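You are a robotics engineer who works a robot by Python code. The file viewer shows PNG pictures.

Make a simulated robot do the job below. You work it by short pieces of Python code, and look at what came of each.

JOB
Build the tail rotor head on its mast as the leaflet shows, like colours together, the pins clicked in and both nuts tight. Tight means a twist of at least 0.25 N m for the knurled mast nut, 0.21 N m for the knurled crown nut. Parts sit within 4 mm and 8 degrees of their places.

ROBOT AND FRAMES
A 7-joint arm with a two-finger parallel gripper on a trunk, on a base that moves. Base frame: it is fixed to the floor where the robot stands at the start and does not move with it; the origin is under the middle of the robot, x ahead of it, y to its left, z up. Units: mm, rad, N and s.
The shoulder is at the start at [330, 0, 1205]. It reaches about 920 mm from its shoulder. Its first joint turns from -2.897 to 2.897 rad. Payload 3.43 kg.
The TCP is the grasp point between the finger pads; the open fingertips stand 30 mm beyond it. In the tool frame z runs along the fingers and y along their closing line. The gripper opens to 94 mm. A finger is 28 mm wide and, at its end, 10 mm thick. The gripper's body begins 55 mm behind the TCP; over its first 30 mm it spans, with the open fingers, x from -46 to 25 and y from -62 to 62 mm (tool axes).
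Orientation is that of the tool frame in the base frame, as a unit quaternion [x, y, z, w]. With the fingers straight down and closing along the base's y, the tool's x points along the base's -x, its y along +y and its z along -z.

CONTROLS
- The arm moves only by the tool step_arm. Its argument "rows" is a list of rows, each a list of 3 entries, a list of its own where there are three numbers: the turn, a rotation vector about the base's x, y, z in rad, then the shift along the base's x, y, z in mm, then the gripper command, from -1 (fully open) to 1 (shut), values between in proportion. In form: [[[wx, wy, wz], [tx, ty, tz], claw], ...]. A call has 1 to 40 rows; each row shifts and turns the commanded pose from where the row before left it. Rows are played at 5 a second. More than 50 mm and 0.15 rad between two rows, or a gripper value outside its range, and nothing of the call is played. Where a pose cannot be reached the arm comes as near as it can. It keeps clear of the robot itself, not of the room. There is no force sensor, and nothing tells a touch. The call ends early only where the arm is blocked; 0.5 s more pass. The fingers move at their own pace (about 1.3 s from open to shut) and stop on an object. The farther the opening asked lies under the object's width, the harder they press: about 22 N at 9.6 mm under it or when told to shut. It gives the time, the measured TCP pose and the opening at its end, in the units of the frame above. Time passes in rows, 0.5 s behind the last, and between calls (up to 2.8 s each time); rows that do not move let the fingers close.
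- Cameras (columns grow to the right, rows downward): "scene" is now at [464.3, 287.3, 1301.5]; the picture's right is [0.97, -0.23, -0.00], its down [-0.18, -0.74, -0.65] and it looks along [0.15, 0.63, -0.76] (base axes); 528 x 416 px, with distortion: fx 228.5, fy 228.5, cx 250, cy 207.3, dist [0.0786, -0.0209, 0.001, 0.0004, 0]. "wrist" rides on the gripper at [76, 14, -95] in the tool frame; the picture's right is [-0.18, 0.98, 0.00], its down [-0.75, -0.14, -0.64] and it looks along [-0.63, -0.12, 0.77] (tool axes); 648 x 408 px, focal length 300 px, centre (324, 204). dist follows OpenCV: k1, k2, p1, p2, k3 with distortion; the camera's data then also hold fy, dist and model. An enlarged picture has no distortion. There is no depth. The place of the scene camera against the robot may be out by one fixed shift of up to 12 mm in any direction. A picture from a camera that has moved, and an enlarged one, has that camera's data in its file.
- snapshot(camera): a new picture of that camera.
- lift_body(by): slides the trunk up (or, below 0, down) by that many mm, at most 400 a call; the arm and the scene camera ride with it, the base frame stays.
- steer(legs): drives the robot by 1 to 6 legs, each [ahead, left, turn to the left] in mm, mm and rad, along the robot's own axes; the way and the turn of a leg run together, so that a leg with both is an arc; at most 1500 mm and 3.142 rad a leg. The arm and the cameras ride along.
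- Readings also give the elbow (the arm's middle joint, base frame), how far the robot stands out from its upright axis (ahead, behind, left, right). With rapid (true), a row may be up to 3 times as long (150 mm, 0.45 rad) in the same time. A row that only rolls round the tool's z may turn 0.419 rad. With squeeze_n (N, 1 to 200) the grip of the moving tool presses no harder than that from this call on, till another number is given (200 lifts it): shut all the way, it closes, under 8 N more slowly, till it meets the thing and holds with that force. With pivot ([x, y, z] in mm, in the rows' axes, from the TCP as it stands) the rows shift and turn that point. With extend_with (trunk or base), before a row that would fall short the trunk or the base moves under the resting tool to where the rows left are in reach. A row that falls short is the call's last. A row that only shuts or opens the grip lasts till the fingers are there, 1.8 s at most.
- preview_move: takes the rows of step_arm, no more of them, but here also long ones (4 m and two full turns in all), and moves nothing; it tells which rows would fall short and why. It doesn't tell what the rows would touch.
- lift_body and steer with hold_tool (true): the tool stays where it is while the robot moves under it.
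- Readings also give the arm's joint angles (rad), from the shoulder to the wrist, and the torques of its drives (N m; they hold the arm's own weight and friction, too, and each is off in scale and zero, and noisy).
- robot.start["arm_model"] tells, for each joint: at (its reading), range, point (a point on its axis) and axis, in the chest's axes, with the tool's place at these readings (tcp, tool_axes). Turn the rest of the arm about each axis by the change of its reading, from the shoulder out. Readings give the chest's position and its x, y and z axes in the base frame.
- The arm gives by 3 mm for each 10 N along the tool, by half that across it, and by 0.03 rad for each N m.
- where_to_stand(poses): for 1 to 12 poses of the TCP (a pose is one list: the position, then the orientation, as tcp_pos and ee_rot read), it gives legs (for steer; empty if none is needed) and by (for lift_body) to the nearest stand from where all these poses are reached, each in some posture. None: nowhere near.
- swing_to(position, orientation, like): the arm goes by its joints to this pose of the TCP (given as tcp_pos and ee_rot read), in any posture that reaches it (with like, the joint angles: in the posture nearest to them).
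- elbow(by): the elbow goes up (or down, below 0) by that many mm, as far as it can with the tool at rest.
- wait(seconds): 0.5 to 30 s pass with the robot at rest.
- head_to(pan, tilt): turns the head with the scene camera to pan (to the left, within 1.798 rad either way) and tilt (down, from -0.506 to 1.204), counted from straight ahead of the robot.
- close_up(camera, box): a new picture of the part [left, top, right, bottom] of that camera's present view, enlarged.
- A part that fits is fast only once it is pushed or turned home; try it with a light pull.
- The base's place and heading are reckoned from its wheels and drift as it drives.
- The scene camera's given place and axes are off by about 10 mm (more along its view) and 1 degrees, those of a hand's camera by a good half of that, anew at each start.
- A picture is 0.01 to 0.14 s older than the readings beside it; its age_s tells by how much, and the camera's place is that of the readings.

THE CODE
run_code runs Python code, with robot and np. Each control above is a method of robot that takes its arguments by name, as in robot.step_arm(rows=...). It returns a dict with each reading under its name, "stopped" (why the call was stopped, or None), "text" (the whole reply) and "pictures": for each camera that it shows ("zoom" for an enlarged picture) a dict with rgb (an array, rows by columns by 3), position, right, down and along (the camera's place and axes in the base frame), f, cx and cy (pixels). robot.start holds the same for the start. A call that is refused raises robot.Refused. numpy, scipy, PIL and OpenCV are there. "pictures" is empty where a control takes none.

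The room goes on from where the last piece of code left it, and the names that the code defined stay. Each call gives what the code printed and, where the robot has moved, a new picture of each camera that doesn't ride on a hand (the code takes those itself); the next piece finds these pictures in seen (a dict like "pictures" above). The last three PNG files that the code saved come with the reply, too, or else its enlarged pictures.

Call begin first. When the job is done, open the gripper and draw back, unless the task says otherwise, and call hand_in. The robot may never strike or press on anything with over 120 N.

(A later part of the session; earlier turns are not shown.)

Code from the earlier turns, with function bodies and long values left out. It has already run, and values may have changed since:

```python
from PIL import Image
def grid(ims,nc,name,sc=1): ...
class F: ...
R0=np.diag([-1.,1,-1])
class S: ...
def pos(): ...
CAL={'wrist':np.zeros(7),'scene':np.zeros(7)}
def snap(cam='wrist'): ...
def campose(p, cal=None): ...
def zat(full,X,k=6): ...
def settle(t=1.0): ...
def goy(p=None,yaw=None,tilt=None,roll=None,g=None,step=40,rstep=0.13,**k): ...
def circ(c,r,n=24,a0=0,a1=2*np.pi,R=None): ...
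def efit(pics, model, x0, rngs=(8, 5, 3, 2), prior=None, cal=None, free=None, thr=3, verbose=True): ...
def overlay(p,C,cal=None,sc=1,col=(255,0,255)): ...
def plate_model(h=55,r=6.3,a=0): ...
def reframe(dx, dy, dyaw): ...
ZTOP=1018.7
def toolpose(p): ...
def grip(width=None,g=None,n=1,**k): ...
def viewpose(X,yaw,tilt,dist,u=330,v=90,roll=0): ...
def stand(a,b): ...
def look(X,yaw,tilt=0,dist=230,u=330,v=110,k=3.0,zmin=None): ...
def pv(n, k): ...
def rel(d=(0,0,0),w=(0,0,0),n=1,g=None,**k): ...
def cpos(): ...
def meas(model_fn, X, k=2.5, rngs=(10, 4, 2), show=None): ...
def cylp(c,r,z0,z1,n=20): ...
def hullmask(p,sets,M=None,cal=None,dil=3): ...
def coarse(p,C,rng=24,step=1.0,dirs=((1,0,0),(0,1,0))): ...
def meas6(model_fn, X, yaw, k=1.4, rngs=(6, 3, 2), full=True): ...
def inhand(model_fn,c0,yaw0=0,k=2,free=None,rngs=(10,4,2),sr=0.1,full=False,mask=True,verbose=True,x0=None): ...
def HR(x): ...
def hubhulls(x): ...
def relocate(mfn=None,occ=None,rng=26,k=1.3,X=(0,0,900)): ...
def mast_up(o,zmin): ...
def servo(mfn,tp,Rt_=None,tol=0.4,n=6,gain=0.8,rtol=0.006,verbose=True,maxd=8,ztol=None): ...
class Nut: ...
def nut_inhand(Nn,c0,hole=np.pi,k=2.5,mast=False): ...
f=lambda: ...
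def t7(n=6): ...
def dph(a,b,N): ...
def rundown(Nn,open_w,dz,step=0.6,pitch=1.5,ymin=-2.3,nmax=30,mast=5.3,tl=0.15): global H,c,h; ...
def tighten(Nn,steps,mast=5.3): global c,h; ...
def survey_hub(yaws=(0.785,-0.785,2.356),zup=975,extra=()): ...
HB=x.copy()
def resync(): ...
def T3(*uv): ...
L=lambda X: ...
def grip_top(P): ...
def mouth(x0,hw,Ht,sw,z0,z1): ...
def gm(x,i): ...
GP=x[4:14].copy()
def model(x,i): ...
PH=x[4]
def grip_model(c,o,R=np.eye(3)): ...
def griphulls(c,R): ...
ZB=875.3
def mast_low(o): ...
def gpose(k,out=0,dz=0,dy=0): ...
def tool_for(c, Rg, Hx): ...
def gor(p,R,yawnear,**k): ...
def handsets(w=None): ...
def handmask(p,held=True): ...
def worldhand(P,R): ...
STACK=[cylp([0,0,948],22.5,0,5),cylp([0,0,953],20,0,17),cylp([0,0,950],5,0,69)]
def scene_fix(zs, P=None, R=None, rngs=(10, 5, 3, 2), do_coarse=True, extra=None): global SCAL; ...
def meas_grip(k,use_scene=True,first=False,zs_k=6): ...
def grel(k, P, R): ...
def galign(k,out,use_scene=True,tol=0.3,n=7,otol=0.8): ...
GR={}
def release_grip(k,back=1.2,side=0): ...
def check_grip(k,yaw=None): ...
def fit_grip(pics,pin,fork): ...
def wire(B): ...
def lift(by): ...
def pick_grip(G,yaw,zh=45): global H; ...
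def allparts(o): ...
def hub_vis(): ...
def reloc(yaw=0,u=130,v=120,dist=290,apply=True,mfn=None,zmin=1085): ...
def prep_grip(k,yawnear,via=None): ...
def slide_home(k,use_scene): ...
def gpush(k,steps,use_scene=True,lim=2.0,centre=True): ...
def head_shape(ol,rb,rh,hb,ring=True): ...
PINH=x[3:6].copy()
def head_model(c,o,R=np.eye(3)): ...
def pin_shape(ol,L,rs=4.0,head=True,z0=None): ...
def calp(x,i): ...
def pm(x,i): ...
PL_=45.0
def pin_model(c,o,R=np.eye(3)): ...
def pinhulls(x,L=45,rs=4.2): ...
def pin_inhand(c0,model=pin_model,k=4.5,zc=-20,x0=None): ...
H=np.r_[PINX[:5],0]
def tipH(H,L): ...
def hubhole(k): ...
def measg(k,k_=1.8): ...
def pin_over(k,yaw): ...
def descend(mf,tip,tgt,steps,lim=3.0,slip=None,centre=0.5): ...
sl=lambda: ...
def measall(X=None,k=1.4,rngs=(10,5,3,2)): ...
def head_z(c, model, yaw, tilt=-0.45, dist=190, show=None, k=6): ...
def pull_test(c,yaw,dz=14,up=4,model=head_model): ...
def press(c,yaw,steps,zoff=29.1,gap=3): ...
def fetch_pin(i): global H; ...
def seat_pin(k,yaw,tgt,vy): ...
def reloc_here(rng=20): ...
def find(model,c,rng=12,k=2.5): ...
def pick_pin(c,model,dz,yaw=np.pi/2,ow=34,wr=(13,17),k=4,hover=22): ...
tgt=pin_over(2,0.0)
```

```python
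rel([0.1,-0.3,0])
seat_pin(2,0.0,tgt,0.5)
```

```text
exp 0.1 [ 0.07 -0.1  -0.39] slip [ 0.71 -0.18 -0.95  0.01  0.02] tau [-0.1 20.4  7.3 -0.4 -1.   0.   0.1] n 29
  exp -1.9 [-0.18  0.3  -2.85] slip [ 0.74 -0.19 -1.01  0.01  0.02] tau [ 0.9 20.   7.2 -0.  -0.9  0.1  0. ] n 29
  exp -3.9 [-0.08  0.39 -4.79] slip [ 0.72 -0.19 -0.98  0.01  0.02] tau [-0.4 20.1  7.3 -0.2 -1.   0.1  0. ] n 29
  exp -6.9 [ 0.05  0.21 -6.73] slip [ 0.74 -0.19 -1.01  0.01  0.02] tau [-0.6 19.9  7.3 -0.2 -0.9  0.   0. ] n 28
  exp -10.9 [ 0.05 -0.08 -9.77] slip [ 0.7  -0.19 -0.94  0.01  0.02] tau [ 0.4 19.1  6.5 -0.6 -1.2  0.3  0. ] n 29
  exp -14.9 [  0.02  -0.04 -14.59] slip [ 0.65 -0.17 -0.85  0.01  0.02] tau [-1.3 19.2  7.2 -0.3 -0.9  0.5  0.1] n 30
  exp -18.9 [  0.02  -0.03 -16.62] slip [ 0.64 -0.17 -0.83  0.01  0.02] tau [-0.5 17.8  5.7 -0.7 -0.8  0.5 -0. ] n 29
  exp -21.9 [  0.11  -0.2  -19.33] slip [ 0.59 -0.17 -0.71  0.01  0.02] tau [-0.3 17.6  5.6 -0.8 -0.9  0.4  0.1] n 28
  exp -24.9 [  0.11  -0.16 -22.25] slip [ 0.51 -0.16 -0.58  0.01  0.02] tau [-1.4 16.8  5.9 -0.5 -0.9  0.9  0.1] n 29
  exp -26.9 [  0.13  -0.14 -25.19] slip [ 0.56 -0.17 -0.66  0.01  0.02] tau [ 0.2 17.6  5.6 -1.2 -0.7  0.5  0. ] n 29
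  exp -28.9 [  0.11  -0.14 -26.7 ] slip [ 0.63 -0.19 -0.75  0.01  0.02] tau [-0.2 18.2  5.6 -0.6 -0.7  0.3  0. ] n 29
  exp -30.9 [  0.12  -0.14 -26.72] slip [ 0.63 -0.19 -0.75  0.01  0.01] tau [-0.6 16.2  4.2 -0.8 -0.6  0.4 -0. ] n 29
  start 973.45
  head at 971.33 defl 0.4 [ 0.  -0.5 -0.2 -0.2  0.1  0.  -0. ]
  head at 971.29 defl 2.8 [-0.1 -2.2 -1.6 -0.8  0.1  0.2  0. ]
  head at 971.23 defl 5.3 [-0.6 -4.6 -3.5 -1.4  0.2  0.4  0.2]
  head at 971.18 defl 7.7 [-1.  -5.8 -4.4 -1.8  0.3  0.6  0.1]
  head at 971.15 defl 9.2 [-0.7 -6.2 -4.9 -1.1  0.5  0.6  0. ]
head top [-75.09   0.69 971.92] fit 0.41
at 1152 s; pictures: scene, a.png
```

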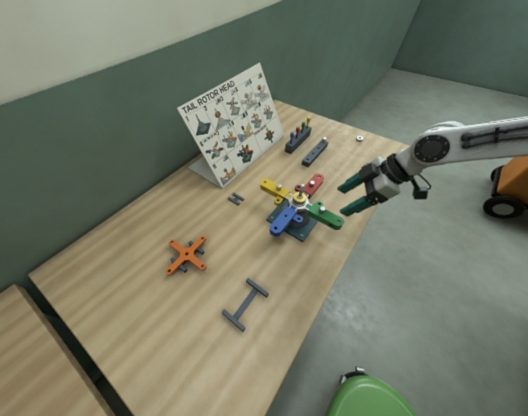

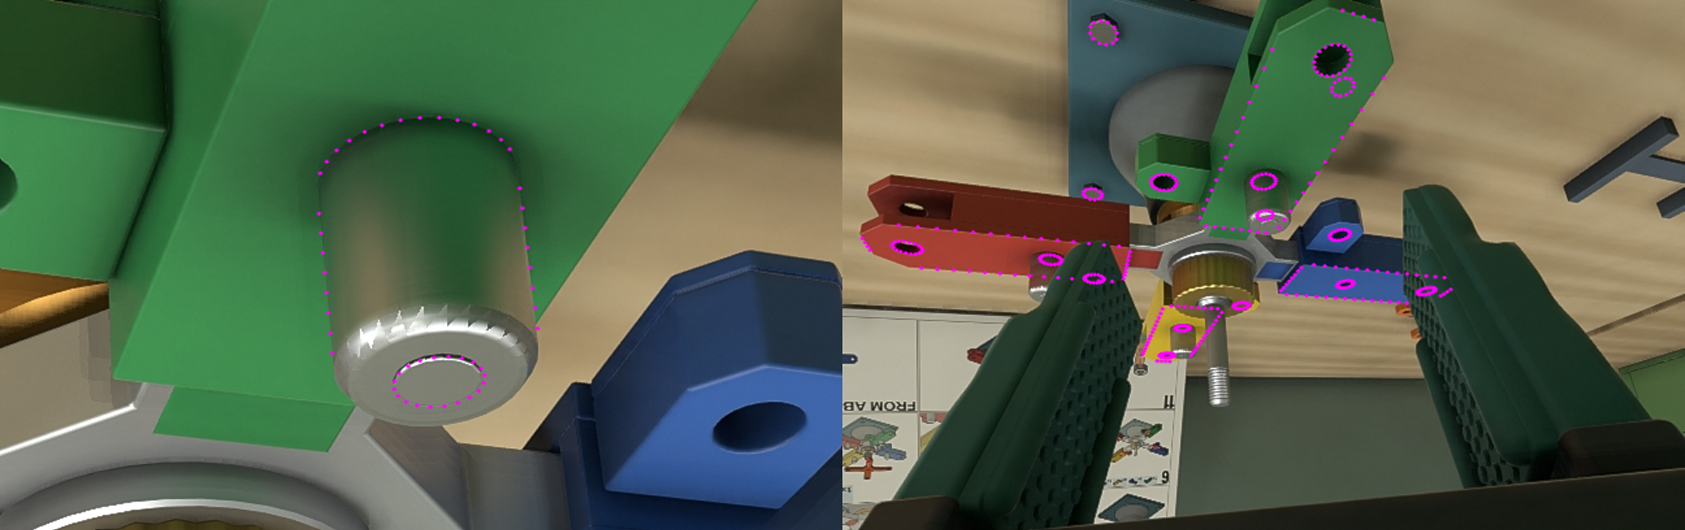

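```python
goy(pos()+[20,0,70],0.5,0);goy([30,60,1120],np.pi/2,0);stand(-335,-20)
goy([95,-380,1080]);fetch_pin(3)
goy([20,-290,1120],0);stand(-335,370)
goy([0,70,1110],-np.pi/2);reloc_here()
tgt=pin_over(1,-np.pi/2)
grid([fetch_pin.img,relocate.img,measg.img,zat(measg.w,tgt+[0,0,5],6)['rgb']],2,'a.png',1.3)
```

```text
chest [-334.  -10. 1408.] tcp [  26. -292. 1120.]
found at [ 102.6 -392.5  905.7] inl 0.94
 servo [-2.06  1.47 -0.53] [-4.6  4.9  0.9] read [ 0.2  1.9 -2.3] cmd [-0.  0.  0.] n 50 in 0.98
 servo [-0.23 -0.91 -0.79] [-3.9  4.7  0.7] read [ 1.3 -0.1 -2.5] cmd [ 1.6 -1.2  0. ] n 50 in 0.96
 servo [ 0.43 -0.2  -0.24] [-4.9  4.9  2.2] read [ 1.2 -0.7 -1.4] cmd [ 1.6 -0.4  0. ] n 50 in 0.98
 servo [ 0.7   0.56 -1.79] [-2.9  6.6  0.5] read [ 0.7  1.1 -2.6] cmd [ 1.6 -0.4 -1. ] n 50 in 0.98
 servo [ 1.72 -0.49 -2.83] [ 0.4 -2.2  2.7] read [ 1.3 -0.8 -1.3] cmd [ 1.1 -0.9  0.4] n 13 in 0.69
 servo [-1.43 -0.33  1.63] [ 1.8 -0.9  2.2] read [-0.8 -0.4  0.4] cmd [-0.3 -0.5  2.7] n 50 in 1.0
 servo [-0.89  0.61  0.25] [ 0.9 -2.2  2.9] read [ 0.7 -0.3 -0.2] cmd [ 0.9 -0.2  1.4] n 50 in 0.96
 servo [ 2.79 -0.78 -0.56] [ 1.4 -0.6  2.9] read [ 1.4  0.4 -0.7] cmd [ 1.6 -0.7  1.4] n 13 in 0.69
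Traceback (most recent call last):
  File "code123", line 3, in <module>
    goy([95,-380,1080]);fetch_pin(3)
                        ~~~~~~~~~^^^
  File "code118", line 5, in fetch_pin
    pick_pin(PIN[i]*[1,1,0]+[0,0,905.7],head_model,15)
    ~~~~~~~~^^^^^^^^^^^^^^^^^^^^^^^^^^^^^^^^^^^^^^^^^^
  File "code121", line 13, in pick_pin
    servo(f,c+[0,0,dz],tol=0.45,ztol=1.0,n=5);pick_pin.a=meas.img;assert np.abs(servo.e).max()<2
                                                                         ^^^^^^^^^^^^^^^^^^^^^^^
AssertionError
at 1175 s; pictures: scene, 2824_zoom.png, 2828_zoom.png, 2832_zoom.png
```

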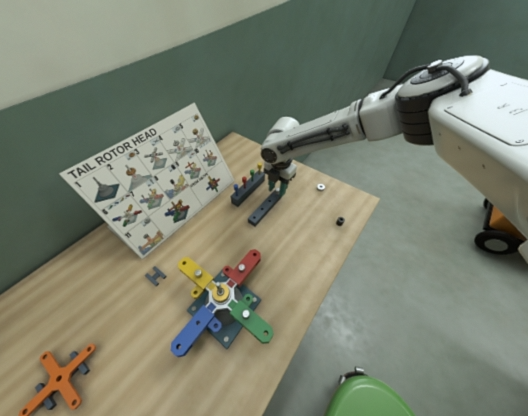

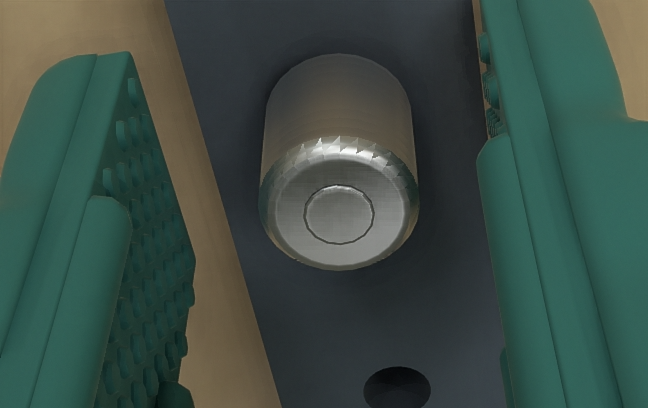

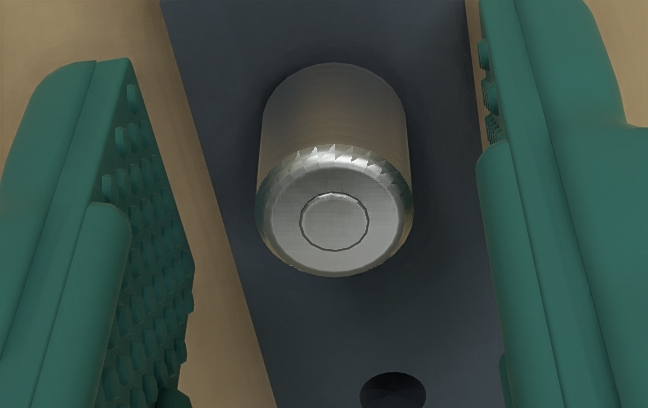

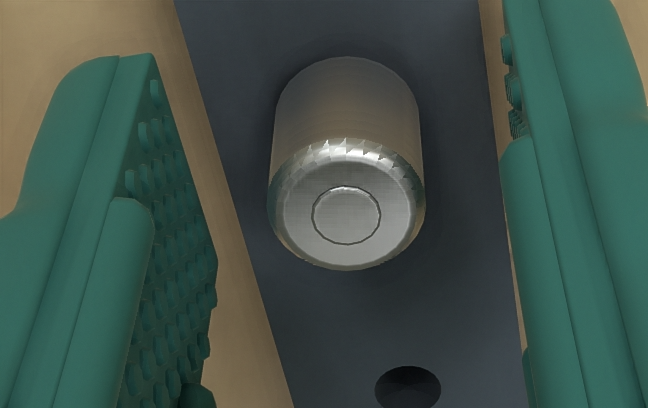

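```python
def meas(model_fn,X,k=2.5,rngs=(10,4,2),show=None):
    w=snap();z=handmask(zat(w,X,k),False);P,R=toolpose(w);o,Rc,_=campose(z)
    d=coarse(z,model_fn(X,o),3.6,0.2,dirs=(Rc[:,0],Rc[:,1]))
    x=efit([z],lambda x,i:model_fn(x,o),X+d,rngs=(6,3,2),verbose=False,prior=lambda x:(x-X)/2*0.5,thr=1.5)
    meas.z=z;meas.w=w;meas.img=overlay(z,model_fn(x,o));meas.inl=efit.inl;meas.x=x
    return P-(x-X),R
rel([0,0,30],n=3)
fetch_pin(3)
goy([20,-290,1120],0);stand(-335,370)
goy([0,70,1110],-np.pi/2);reloc_here()
tgt=pin_over(1,-np.pi/2)
grid([fetch_pin.img,relocate.img,measg.img,zat(measg.w,tgt+[0,0,5],6)['rgb']],2,'a.png',1.3)
```

```text
found at [ 102.4 -392.7  905.7] inl 0.96
 servo [-1.   -0.96 -0.25] [ 0.9 -2.1 -8.6] read [-0.5 -1.3 -0.8] cmd [0. 0. 0.] n 50 in 1.0
 servo [-0.46 -0.2  -0.95] [ 0.7 -4.2  2.3] read [-0.4  0.  -2.2] cmd [0.8 0.8 0. ] n 50 in 0.98
 servo [ 1.22 -0.4  -2.32] [-0.6 -4.   2. ] read [ 2.3 -0.3 -3.9] cmd [ 0.8  0.8 -1. ] n 50 in 1.0
 servo [-0.35 -0.14  0.02] [-0.3 -4.9  1.2] read [ 0.1 -1.9 -1.1] cmd [-0.2  1.1  0.9] n 50 in 0.96
w 14.7
in hand [ -0.053  -0.097 -14.551   0.006   0.002   0.   ] tip [ -0.13   0.19 -59.55] 0.18
chest [-337.  361. 1417.] tcp [  17.   84. 1123.]
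fit n 223 / 458 med 0.41 inl 0.9
reloc [-0.679 -5.845 -0.005]
 inl 0.9
holes [ 0.06 74.93] [ 0.58 75.26]
 servo [-1.64  0.39 -0.72] [-0.2  4.8 -4.6] read [-1.5  1.8  0.3] cmd [-0.  0. -0.] n 75 in 0.99
 servo [-0.55  0.77 -2.8 ] [-1.5  5.5 -4.7] read [-0.5  1.6 -2. ] cmd [ 1.3 -0.3 -0. ] n 75 in 0.95
 servo [-0.17 -0.12 -0.41] [-1.5  3.  -5.3] read [0.  0.7 1. ] cmd [ 1.8 -0.9  2.2] n 69 in 1.0
 servo [-0.1   0.92  0.91] [-1.5  7.2 -5.3] read [-1.4  0.7  1.7] cmd [ 1.8 -0.9  2.6] n 45 in 0.93
 servo [ 0.09 -0.61  0.26] [-0.9  3.7 -6.2] read [-0.8  0.5 -0. ] cmd [ 1.8 -1.7  1.9] n 39 in 1.0
 servo [ 0.03 -0.65  0.18] [-0.9  3.6 -6.2] read [-0.8  0.5  0.1] cmd [ 1.8 -1.2  1.9] n 41 in 0.98
 servo [0.08 0.98 0.31] [ 0.5  5.6 -4.9] read [-1.3  1.6  1.9] cmd [ 1.8 -0.7  1.9] n 50 in 1.0
 servo [0.72 0.09 1.26] [-1.9  6.2 -4.6] read [-0.9  0.8  2.5] cmd [ 1.8 -1.4  1.9] n 39 in 0.97
 servo [ 0.46  0.29 -0.47] [-3.   5.4 -5.3] read [ 2.   0.2 -0.5] cmd [ 1.2 -1.4  0.9] n 46 in 0.93
 servo [ 0.41  0.9  -0.32] [-3.1  5.4 -5.3] read [ 1.9  0.1 -0.5] cmd [ 0.8 -1.7  0.9] n 44 in 0.91
 servo [-0.05 -1.   -0.37] [-3.1  5.1 -5.8] read [-0.4  0.1 -0. ] cmd [ 0.5 -2.4  0.9] n 45 in 1.0
at 1213 s; pictures: scene, a.png
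```

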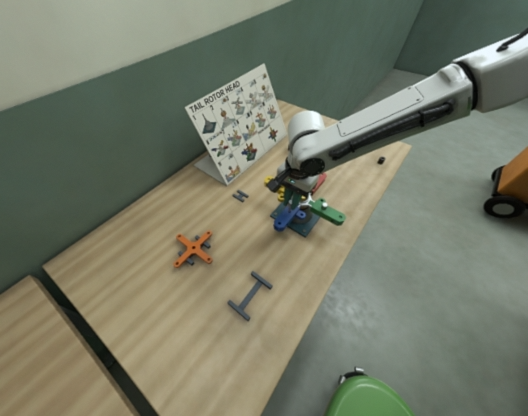

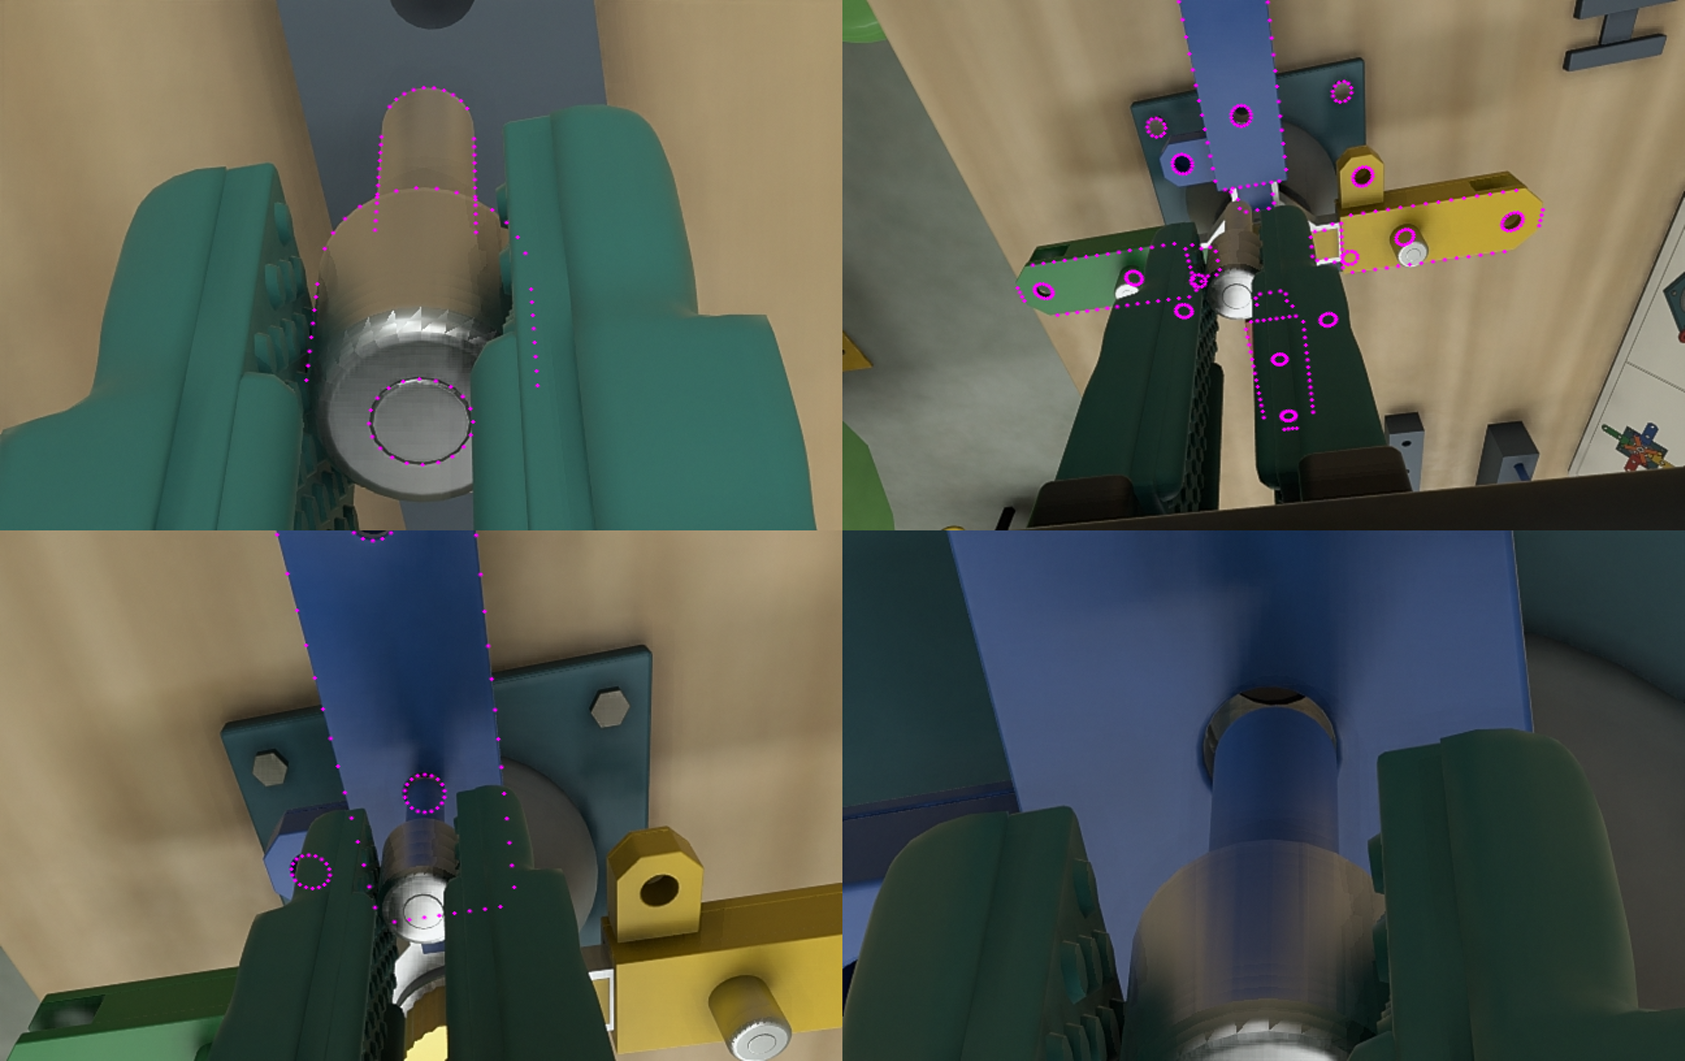

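```python
import inspect
print(pos(),cpos(),tgt,H)
```

```text
[   0.55248055   74.83745903 1015.        ] [  -0.34823042   77.35757745 1014.04223724] [  0.32057687  75.093787   952.9       ] [ -0.05297457  -0.09677567 -14.55128018   0.00643414   0.00179993   0.        ]
at 1213 s; pictures: none, as the robot has not moved
```

```python
rel([0,-0.5,0]);settle(0.5)
P,R=measall();print(P+R@R0@tipH(H,PL_)-tgt)
print(seat_pin(1,-np.pi/2,tgt,-np.pi/2+0.4))
```

```text
[0.48439383 0.47119598 3.01511908]
  exp 0.5 [ 1.24 -0.39  1.41] slip [-0.43  0.14  0.59 -0.   -0.01] tau [ 0.9 20.7  7.3 -0.4 -0.9  0.1  0.1] n 30
  exp -1.5 [ 1.6  -0.06 -0.61] slip [-0.42  0.13  0.58 -0.   -0.01] tau [-0.6 20.3  7.9 -0.5 -0.9  0.3  0. ] n 30
  exp -3.5 [ 0.75  0.51 -3.3 ] slip [-0.4   0.12  0.54 -0.   -0.01] tau [ 0.2 20.9  8.3 -0.5 -0.9  0.2  0. ] n 30
  exp -6.5 [ 0.69  0.34 -6.59] slip [-0.44  0.14  0.6  -0.01 -0.01] tau [-0.4 20.7  7.3 -0.4 -0.9  0.  -0. ] n 30
  exp -10.5 [ 0.3   0.25 -9.36] slip [-0.45  0.14  0.62 -0.   -0.01] tau [-0.2 19.4  6.5 -0.6 -1.   0.3  0.1] n 30
  exp -14.5 [  0.33   0.19 -13.25] slip [-0.45  0.14  0.62 -0.01 -0.01] tau [ 1.2 20.2  6.8 -0.6 -1.   0.3  0. ] n 30
  exp -18.5 [  0.36   0.22 -16.18] slip [-0.47  0.15  0.65 -0.01 -0.01] tau [ 0.4 19.6  6.8 -0.8 -1.1  0.3  0. ] n 30
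  exp -21.5 [  0.5    0.17 -17.31] slip [-0.48  0.17  0.69 -0.01 -0.01] tau [-0.7 17.6  5.3 -1.2 -0.9  0.4 -0. ] n 30
  exp -24.5 [  0.62   0.2  -21.38] slip [-0.42  0.17  0.63 -0.01 -0.01] tau [-0.7 18.5  5.7 -1.2 -0.9  0.6 -0. ] n 30
  exp -26.5 [  0.62   0.24 -22.52] slip [-0.38  0.16  0.56 -0.01 -0.01] tau [-0.7 18.2  5.8 -1.1 -1.   0.5 -0. ] n 30
  exp -28.5 [  0.66   0.21 -25.06] slip [-0.37  0.16  0.55 -0.01 -0.01] tau [-1.  18.1  6.  -1.2 -1.   0.6 -0. ] n 30
  exp -30.5 [  0.65   0.21 -26.55] slip [-0.26  0.14  0.38 -0.03 -0.02] tau [-0.7 17.6  5.5 -1.2 -0.9  0.6 -0. ] n 29
  start 975.52
  head at 972.28 defl -0.7 [ 0.6  0.5 -0.3  0.8  0.  -0.1  0. ]
  head at 971.49 defl 1.0 [-0.2 -0.7 -0.6  0.1  0.2  0.1 -0.1]
  head at 971.43 defl 3.4 [-0.4 -2.1 -1.9 -0.5  0.1  0.2 -0.1]
  head at 971.39 defl 5.9 [-0.7 -4.7 -3.9 -1.   0.2  0.4 -0. ]
  head at 971.38 defl 7.4 [-1.1 -6.2 -5.  -1.   0.2  0.7  0. ]
head top [  0.55  75.07 971.24] fit 0.46
True
at 1236 s; pictures: scene, a.png
```

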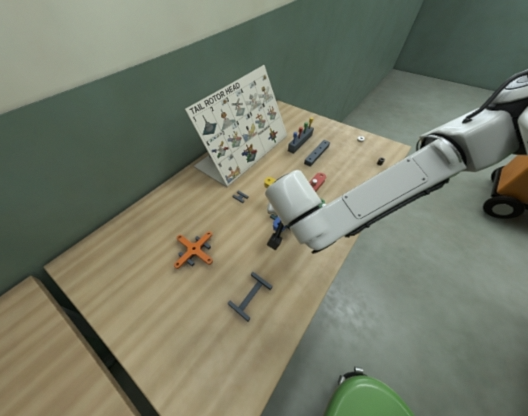

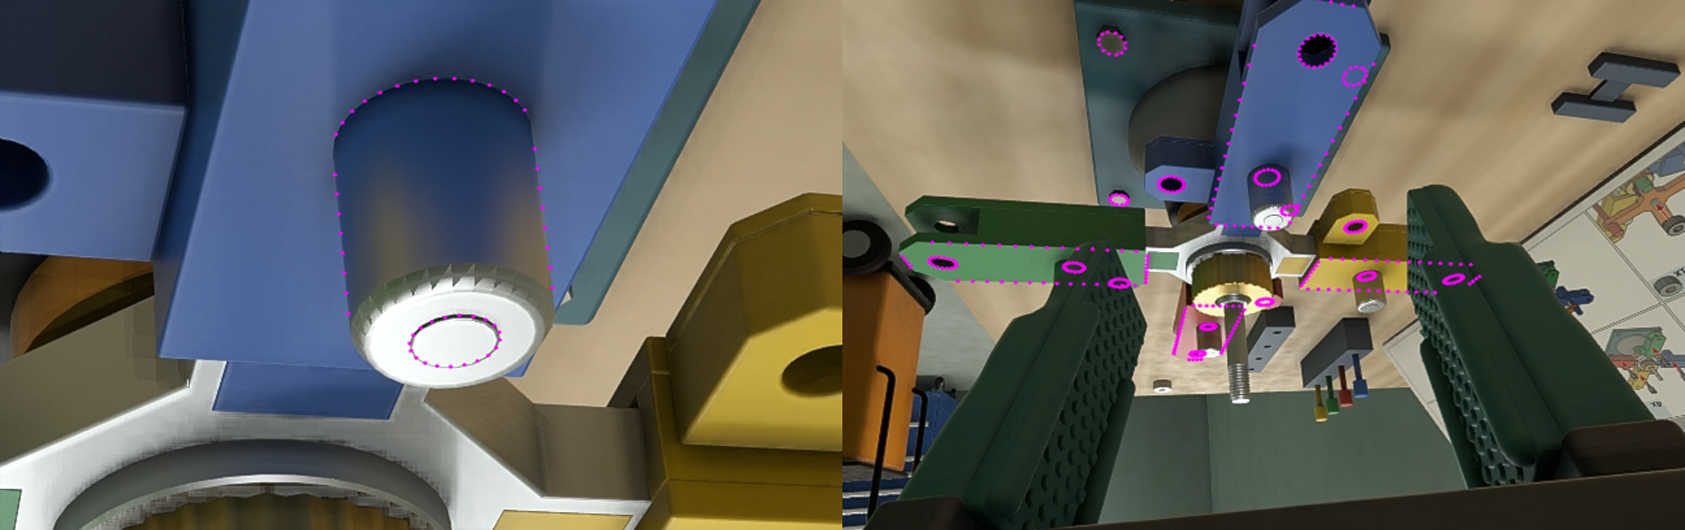

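```python
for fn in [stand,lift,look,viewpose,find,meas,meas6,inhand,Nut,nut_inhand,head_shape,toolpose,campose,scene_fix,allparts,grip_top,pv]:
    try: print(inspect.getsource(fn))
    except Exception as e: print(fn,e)
print(STACK and [s.min(0).round(1).tolist()+s.max(0).round(1).tolist() for s in STACK],PINH,S.zup,ZTOP, F.o,F.psi)
```

```text
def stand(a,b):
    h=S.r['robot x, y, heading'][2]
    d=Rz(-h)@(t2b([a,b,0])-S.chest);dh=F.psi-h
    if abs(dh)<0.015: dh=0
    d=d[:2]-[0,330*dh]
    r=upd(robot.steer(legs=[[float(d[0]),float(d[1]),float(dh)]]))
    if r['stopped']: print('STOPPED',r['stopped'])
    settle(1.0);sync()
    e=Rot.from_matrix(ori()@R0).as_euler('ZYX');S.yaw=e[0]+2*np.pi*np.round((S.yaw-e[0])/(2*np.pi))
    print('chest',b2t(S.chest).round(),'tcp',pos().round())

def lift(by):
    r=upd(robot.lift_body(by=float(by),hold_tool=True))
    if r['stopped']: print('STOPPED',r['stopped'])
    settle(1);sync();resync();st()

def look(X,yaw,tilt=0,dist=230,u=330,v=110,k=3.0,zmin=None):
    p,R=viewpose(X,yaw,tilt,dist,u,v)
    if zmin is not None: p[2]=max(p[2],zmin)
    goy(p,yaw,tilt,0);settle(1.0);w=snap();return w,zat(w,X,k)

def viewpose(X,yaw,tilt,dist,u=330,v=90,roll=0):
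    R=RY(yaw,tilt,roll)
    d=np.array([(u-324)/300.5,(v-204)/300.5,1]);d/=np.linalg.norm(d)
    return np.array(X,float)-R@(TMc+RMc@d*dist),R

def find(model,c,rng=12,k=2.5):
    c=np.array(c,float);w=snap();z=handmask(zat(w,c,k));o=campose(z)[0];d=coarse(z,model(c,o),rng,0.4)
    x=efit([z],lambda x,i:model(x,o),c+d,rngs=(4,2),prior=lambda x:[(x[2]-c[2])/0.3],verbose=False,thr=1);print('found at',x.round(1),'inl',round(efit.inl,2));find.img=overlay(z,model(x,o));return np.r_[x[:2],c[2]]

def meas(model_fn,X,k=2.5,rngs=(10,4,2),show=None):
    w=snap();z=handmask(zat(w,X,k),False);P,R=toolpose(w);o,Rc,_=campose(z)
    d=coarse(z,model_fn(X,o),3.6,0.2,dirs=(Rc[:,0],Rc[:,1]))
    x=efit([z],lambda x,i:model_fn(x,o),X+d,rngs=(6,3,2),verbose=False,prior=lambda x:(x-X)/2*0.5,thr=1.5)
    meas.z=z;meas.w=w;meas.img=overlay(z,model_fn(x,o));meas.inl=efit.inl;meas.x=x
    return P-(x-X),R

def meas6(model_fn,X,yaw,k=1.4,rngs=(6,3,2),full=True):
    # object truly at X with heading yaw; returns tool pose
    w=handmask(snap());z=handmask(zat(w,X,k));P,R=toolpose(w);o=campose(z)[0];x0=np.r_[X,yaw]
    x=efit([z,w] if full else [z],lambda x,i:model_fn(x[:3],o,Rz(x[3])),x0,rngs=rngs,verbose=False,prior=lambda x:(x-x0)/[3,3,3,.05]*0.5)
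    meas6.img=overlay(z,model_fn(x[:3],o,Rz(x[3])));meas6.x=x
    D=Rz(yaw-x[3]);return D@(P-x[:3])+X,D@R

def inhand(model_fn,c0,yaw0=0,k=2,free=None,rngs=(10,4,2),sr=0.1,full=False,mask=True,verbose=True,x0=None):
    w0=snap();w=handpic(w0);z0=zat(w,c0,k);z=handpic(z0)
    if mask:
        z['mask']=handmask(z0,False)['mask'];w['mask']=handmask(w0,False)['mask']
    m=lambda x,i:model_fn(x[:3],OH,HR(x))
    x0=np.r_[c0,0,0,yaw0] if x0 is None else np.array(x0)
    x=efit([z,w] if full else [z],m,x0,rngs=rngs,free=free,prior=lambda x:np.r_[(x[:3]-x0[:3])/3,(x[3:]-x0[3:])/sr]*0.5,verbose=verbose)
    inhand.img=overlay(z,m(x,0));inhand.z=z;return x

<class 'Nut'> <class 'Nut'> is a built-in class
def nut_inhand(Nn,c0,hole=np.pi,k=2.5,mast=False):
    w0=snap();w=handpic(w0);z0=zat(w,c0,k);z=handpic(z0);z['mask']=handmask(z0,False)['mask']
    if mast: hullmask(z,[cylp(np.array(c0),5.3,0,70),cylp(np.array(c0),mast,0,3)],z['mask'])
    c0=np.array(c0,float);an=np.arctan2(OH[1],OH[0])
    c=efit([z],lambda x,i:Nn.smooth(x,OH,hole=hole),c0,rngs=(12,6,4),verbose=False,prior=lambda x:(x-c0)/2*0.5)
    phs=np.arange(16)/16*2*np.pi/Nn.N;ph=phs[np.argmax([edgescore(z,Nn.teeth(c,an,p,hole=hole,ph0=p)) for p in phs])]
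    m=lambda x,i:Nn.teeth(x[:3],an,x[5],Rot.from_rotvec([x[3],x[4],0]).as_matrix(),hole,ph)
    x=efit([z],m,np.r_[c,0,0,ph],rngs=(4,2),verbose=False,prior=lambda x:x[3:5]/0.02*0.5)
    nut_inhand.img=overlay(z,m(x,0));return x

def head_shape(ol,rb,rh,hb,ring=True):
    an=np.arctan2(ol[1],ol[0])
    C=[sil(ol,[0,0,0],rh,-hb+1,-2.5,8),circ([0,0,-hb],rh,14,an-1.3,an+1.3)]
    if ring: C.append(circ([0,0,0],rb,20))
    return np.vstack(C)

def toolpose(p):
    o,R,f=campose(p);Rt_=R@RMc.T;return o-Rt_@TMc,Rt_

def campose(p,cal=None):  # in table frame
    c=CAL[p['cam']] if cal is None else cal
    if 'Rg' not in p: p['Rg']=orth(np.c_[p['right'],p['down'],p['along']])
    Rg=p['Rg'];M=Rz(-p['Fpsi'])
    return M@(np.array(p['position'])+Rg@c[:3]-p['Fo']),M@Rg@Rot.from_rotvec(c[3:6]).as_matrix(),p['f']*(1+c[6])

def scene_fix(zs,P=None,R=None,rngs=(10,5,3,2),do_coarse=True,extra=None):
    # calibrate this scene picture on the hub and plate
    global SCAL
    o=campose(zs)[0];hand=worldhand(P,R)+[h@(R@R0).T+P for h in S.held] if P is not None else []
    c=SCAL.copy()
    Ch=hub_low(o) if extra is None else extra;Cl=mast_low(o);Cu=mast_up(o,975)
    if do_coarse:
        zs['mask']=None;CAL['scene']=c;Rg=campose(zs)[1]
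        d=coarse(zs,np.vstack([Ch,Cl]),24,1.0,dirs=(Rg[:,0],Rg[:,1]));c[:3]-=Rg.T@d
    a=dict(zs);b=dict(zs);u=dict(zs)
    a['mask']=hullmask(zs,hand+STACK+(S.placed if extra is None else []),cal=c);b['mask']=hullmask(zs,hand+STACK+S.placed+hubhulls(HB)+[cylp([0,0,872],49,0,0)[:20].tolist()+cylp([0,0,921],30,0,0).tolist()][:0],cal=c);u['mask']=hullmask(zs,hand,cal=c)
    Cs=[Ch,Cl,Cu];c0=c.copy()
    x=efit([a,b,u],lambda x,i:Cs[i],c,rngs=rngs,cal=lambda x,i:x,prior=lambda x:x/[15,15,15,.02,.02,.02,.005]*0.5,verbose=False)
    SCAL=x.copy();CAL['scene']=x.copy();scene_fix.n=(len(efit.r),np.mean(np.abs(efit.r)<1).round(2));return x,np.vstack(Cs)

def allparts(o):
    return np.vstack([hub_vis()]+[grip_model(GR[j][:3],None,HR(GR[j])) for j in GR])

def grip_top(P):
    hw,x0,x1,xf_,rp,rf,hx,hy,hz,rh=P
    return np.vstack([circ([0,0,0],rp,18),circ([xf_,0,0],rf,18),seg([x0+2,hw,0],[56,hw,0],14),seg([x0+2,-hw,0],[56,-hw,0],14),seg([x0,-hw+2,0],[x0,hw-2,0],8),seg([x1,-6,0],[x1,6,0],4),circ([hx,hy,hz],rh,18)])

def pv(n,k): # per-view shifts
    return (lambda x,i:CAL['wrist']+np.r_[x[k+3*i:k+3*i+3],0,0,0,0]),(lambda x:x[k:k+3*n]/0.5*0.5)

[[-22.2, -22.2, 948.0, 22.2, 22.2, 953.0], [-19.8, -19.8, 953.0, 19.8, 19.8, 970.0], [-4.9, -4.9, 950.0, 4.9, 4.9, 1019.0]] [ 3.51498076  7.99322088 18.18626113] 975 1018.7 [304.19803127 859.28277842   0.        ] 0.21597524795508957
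at 1236 s; pictures: none, as the robot has not moved
```

```python
print(pos(),S.yaw,S.tilt)
goy(cpos()*[1,1,0]+[0,0,1110],g=-1)
V=[]
for yaw in (-1.57,-0.4,0.8,2.2):
    p,R=viewpose([0,0,948],yaw,0,260,330,110);p[2]=max(p[2],1095);goy(p,yaw,0,0);settle(0.8)
    w=snap();z=zat(w,[0,0,948],2.0);V.append((handmask(w),handmask(z)))
grid([overlay(z,allparts(None)) for w,z in V],2,'a.png',1.4)
print(GP,GR)
```

```text
[ -20.10074142  127.69135597 1035.9       ] -1.1707963267948966 -0.55
[ 17.38441584 -32.85070665  67.97035585  54.05645151   4.4555525    5.06793019 -20.04467884  32.94793409  -8.6827098    4.88353963] {0: array([ 74.37340388,  -0.18581208, 952.9       ,   0.        ,   0.        ,  -0.01387682]), 1: array([  0.06134198,  74.92902638, 952.9       ,   0.        ,   0.        ,   1.55763358]), 3: array([ -1.58051488, -74.43249628, 952.9       ,   0.        ,   0.        ,   4.70052661]), 2: array([-74.36830614,   0.46992615, 952.9       ,   0.        ,   0.        ,   3.12948335])}
at 1250 s; pictures: scene, a.png
```

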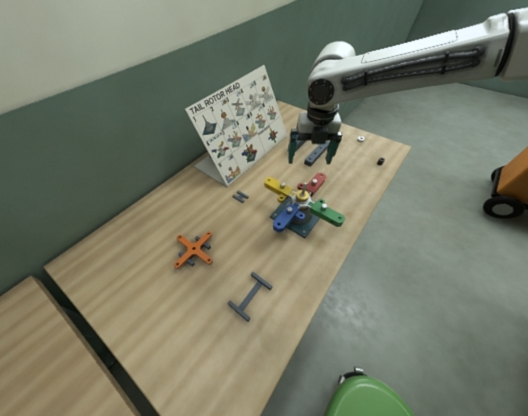

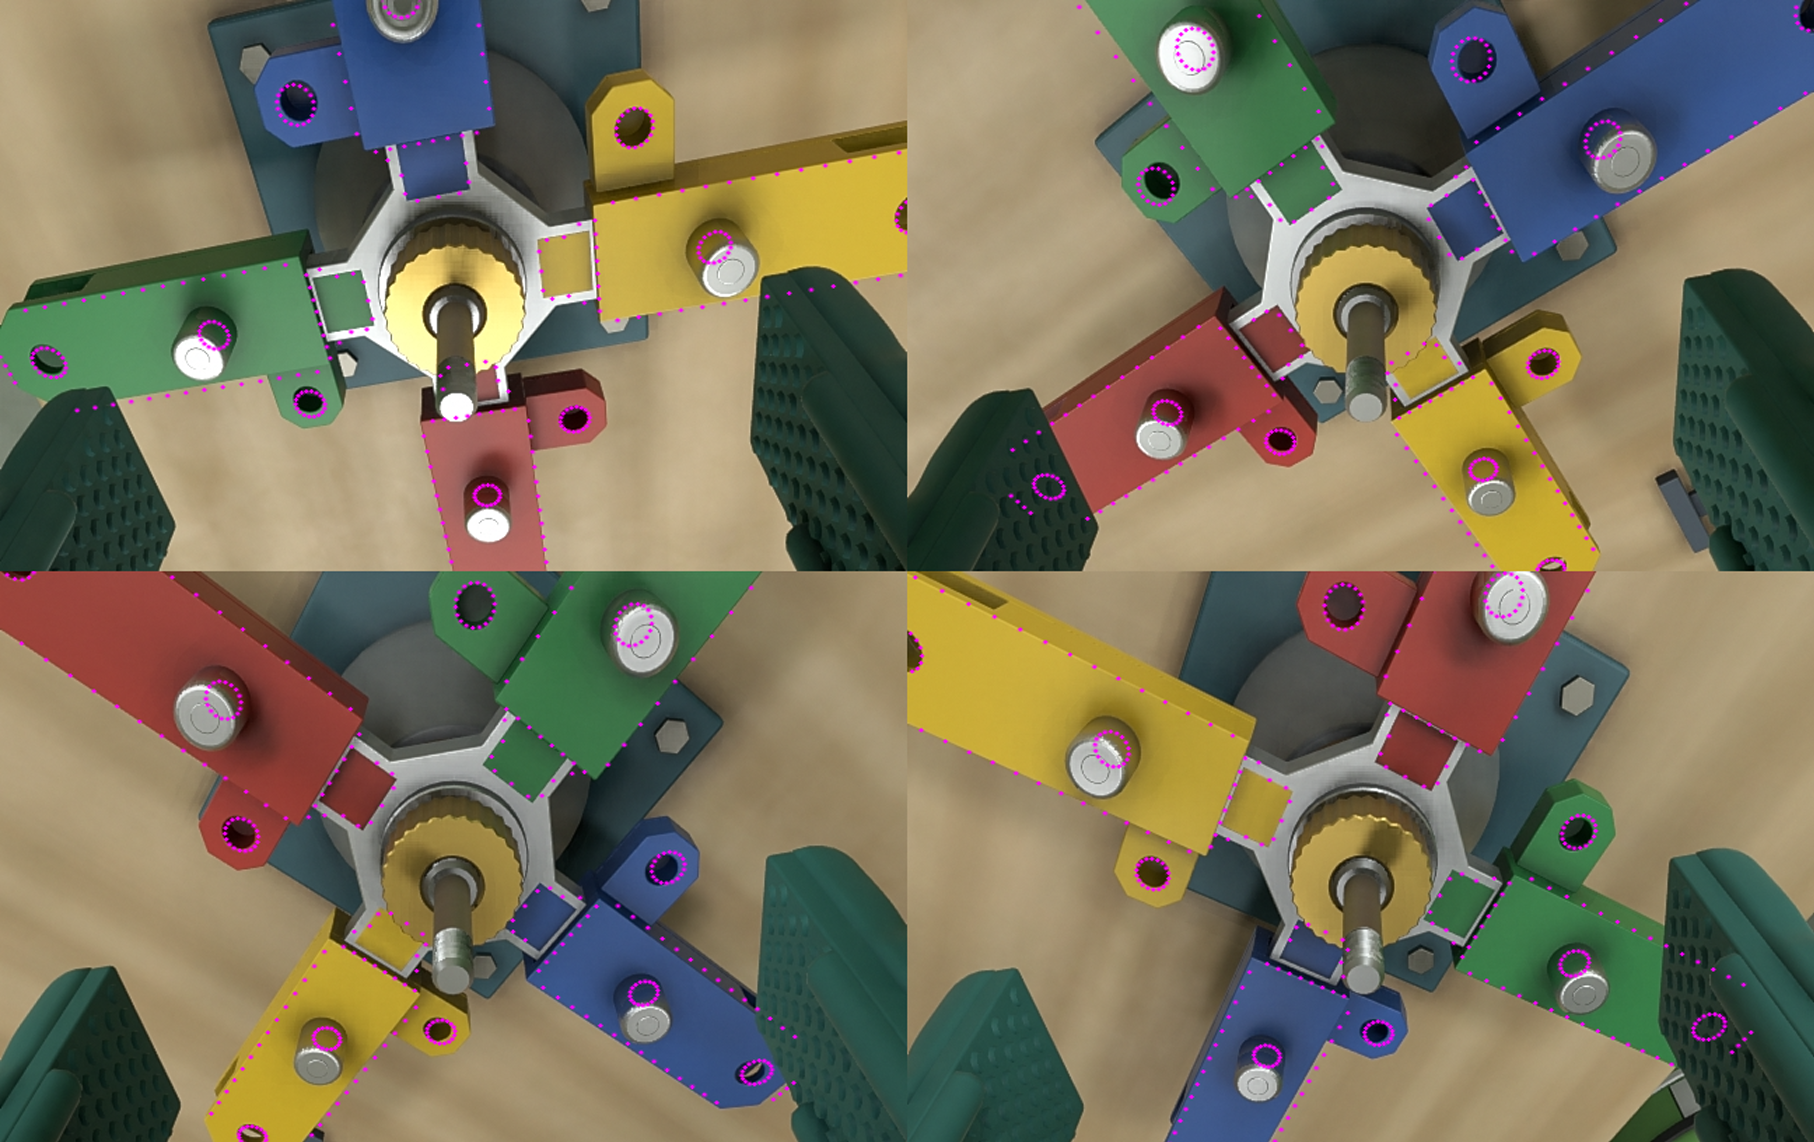

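```python
pins=[cylp(np.r_[hubhole(k)[:2],953],8.6,0,19) for k in range(4)]
P_=[];Kind=[]
for w,z in V:
    for p in (z,w):
        q=dict(p);q['mask']=hullmask(p,STACK+pins,p['mask'].copy());P_.append(q);Kind.append('g')
        q=dict(p);q['mask']=hullmask(p,STACK+pins+S.placed+hubhulls(HB)+[np.vstack([cylp([0,0,872],49,0,0),cylp([0,0,921],30,0,0)])],p['mask'].copy());P_.append(q);Kind.append('p')
    P_.append(z);Kind.append('m')
Cp=plate_model(PH,6.06,0)+[0,0,ZB,0,0,0]
def gpose(x,j): 
    g=GR[j].copy();g[:3]+=x[4*j:4*j+3];g[5]+=x[4*j+3];return g
def mdl(x,i):
    if Kind[i]=='g': return np.vstack([grip_model(gpose(x,j)[:3],None,HR(gpose(x,j))) for j in range(4)])
    if Kind[i]=='p': return Cp
    return mast_up(campose(P_[i])[0],972)
cal=lambda x,i:CAL['wrist']+np.r_[x[16+6*(i//5):22+6*(i//5)],0]
x=efit(P_,mdl,np.zeros(16+24),rngs=(6,3,2),cal=cal,prior=lambda x:np.r_[x[:16]/np.tile([1,1,.3,.02],4),x[16:]/np.tile([1,1,1,.0015,.0015,.0015],4)]*0.5,thr=1.5)
print(x[:16].reshape(4,4).round(3));print(x[16:].reshape(4,6).round(3))
GRn={j:gpose(x,j) for j in range(4)}
HORN={j:GRn[j][:3]+HR(GRn[j])@GP[6:9] for j in range(4)}
for j in range(4): print(j,GRn[j].round(3),HORN[j].round(2),np.hypot(*HORN[j][:2]).round(2),(np.degrees(np.arctan2(HORN[j][1],HORN[j][0]))%90).round(2))
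# pin head tops
for j in range(4):
    c0=np.r_[hubhole(j)[:2],971.5]
    zs=[V[i][1] for i in range(4)]
    y=efit(zs,lambda y,i:circ(y,PINH[0],20),c0,rngs=(4,2),cal=lambda y,i:cal(x,5*i),thr=0.8,verbose=False);print('pin',j,y.round(2),len(efit.r),np.median(np.abs(efit.r)).round(2))
```

```text
fit n 2122 / 3680 med 0.16 inl 0.96
[[ 0.111 -0.32  -0.35   0.006]
 [ 1.087  0.226 -0.451  0.   ]
 [-0.626  0.689 -0.422  0.008]
 [-0.114 -0.512 -0.285  0.001]]
[[ 0.216  0.457 -0.481 -0.001  0.    -0.001]
 [-0.912  0.718 -0.998 -0.001 -0.    -0.   ]
 [ 0.472  0.28  -1.593 -0.001  0.002 -0.   ]
 [ 0.465 -0.04  -0.883 -0.002  0.    -0.001]]
0 [ 74.485  -0.505 952.55    0.      0.     -0.007] [ 54.69  32.59 943.87] 63.66 30.79
1 [  1.148  75.155 952.449   0.      0.      1.558] [-32.06  55.54 943.77] 64.13 29.99
2 [-74.995   1.159 952.478   0.      0.      3.137] [-55.09 -31.87 943.8 ] 63.64 30.05
3 [ -1.694 -74.944 952.615   0.      0.      4.701] [ 31.48 -55.27 943.93] 63.61 29.66
pin 0 [ 74.69  -0.46 971.43] 75 0.27
pin 1 [  0.76  75.23 971.17] 69 0.38
pin 2 [-75.05   1.16 971.43] 78 0.44
pin 3 [ -1.48 -74.83 971.22] 73 0.4
at 1250 s; pictures: none, as the robot has not moved
```

```python
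for j in range(4): GR[j]=GRn[j].copy()
S.extra=pins
goy([-20,20,1130],0.3,0,0)
stand(-320,60)
goy([-40,20,1115],0,0,0);reloc_here()
im0=relocate.img
goy([120,-140,1130],0,-0.9,0);settle(0.8)
w=snap();z1=zat(w,[340,-150,1000],1.6)
grid([im0,w['rgb'],z1['rgb']],2,'a.png',1.4)
```

```text
chest [-321.   67. 1414.] tcp [  -3. -278. 1131.]
STOPPED None | ['out of reach, approached as far as the arm can: row 6 (row 6: joint 4, 6 at its end (1 is at the shoulder); short by 11.0 mm and 0.017 rad)']
fit n 315 / 458 med 0.22 inl 0.88
reloc [-1.523  7.216 -0.004]
 inl 0.88
at 1263 s; pictures: scene, a.png
```

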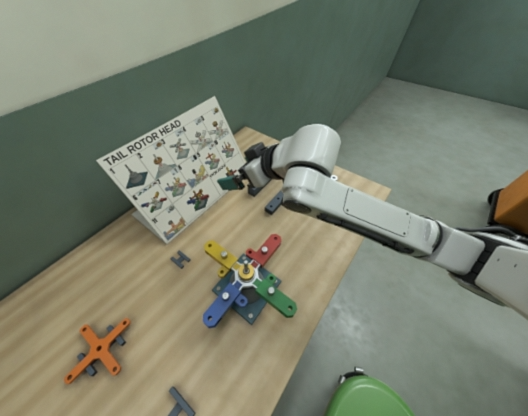

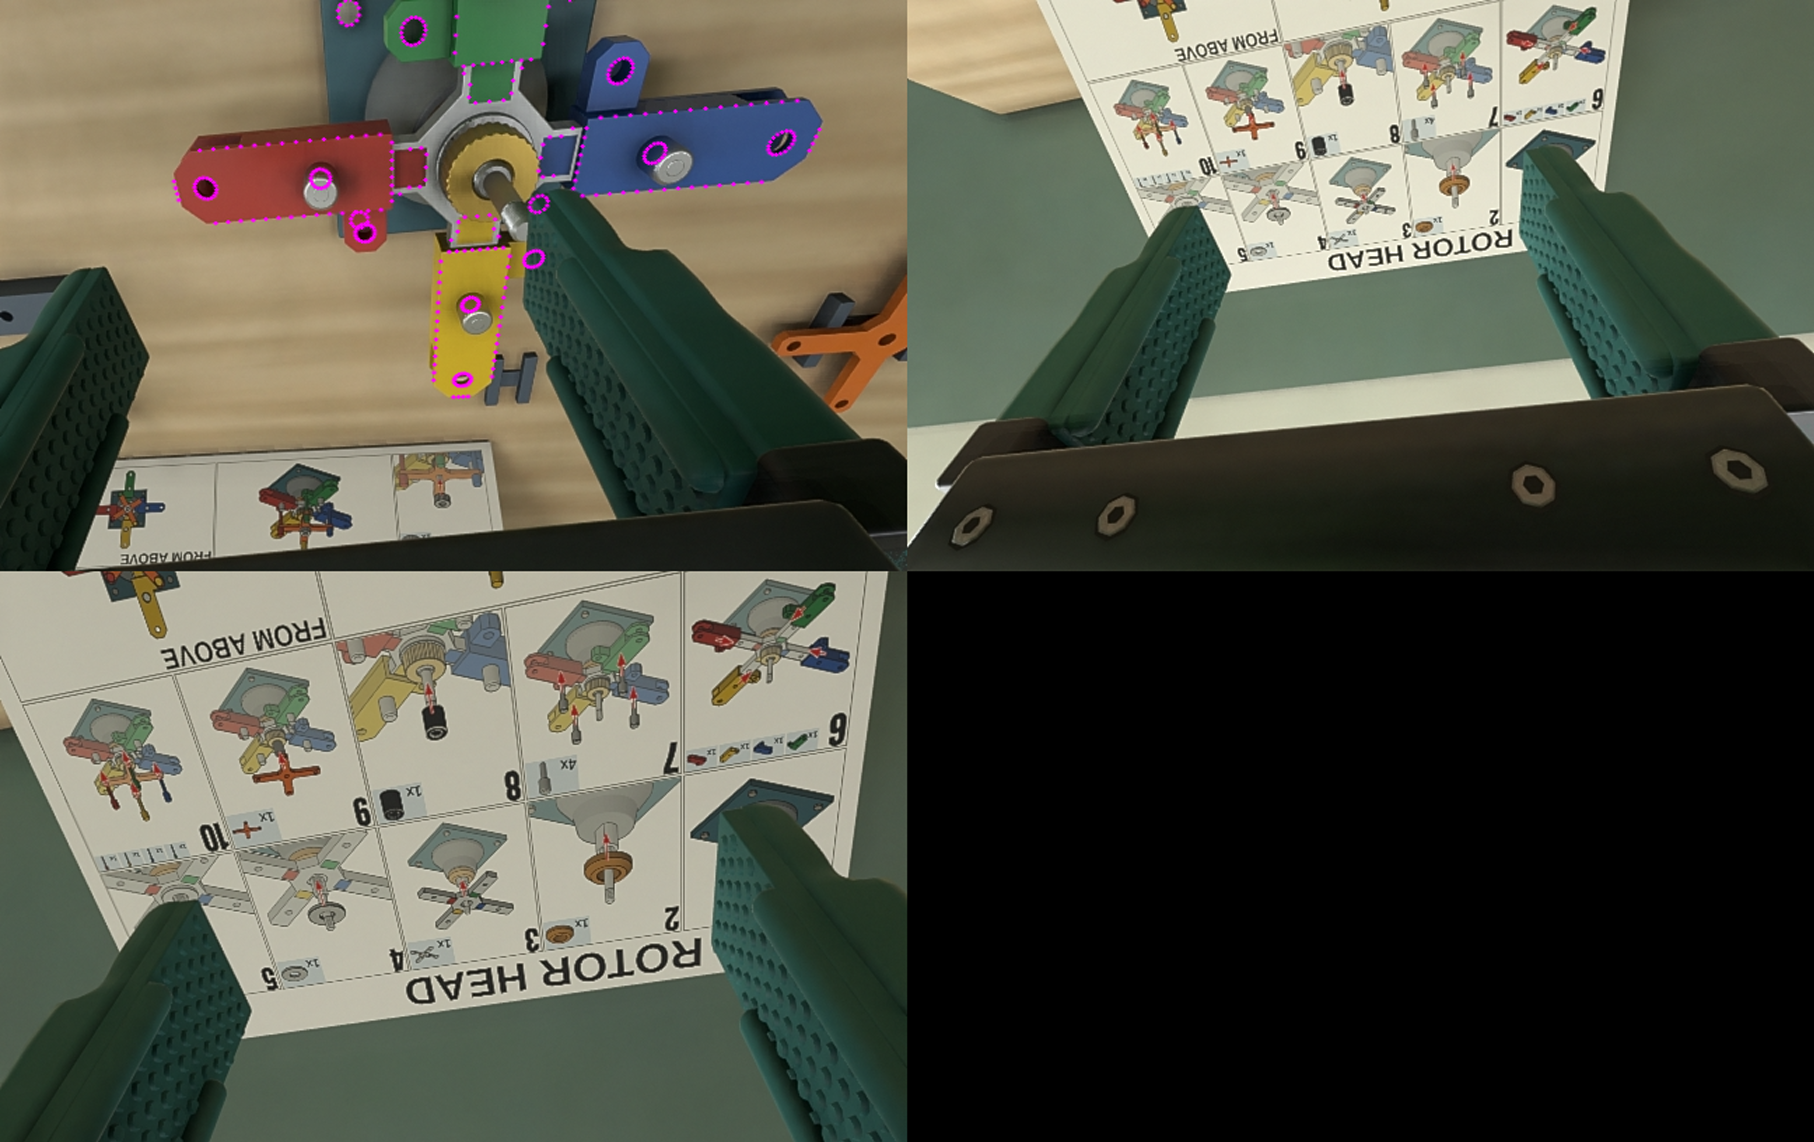

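```python
goy([130,-150,1110],0,-0.55,0);settle(0.8)
w=snap()
Image.fromarray(w['rgb'][::-1,::-1]).resize((1296,816)).save('b.png')
def lf(b,s): # leaflet point
    return np.array([272+140*s,b,862+271*s])
ims=[zat(w,lf(b,s),5)['rgb'][::-1,::-1] for b,s in [(-145,0.45),(-225,0.45),(-305,0.45),(15,0.15),(-100,0.15),(-260,0.15)]]
grid(ims,3,'a.png',1)
```

```text
at 1265 s; pictures: scene, b.png, a.png
```

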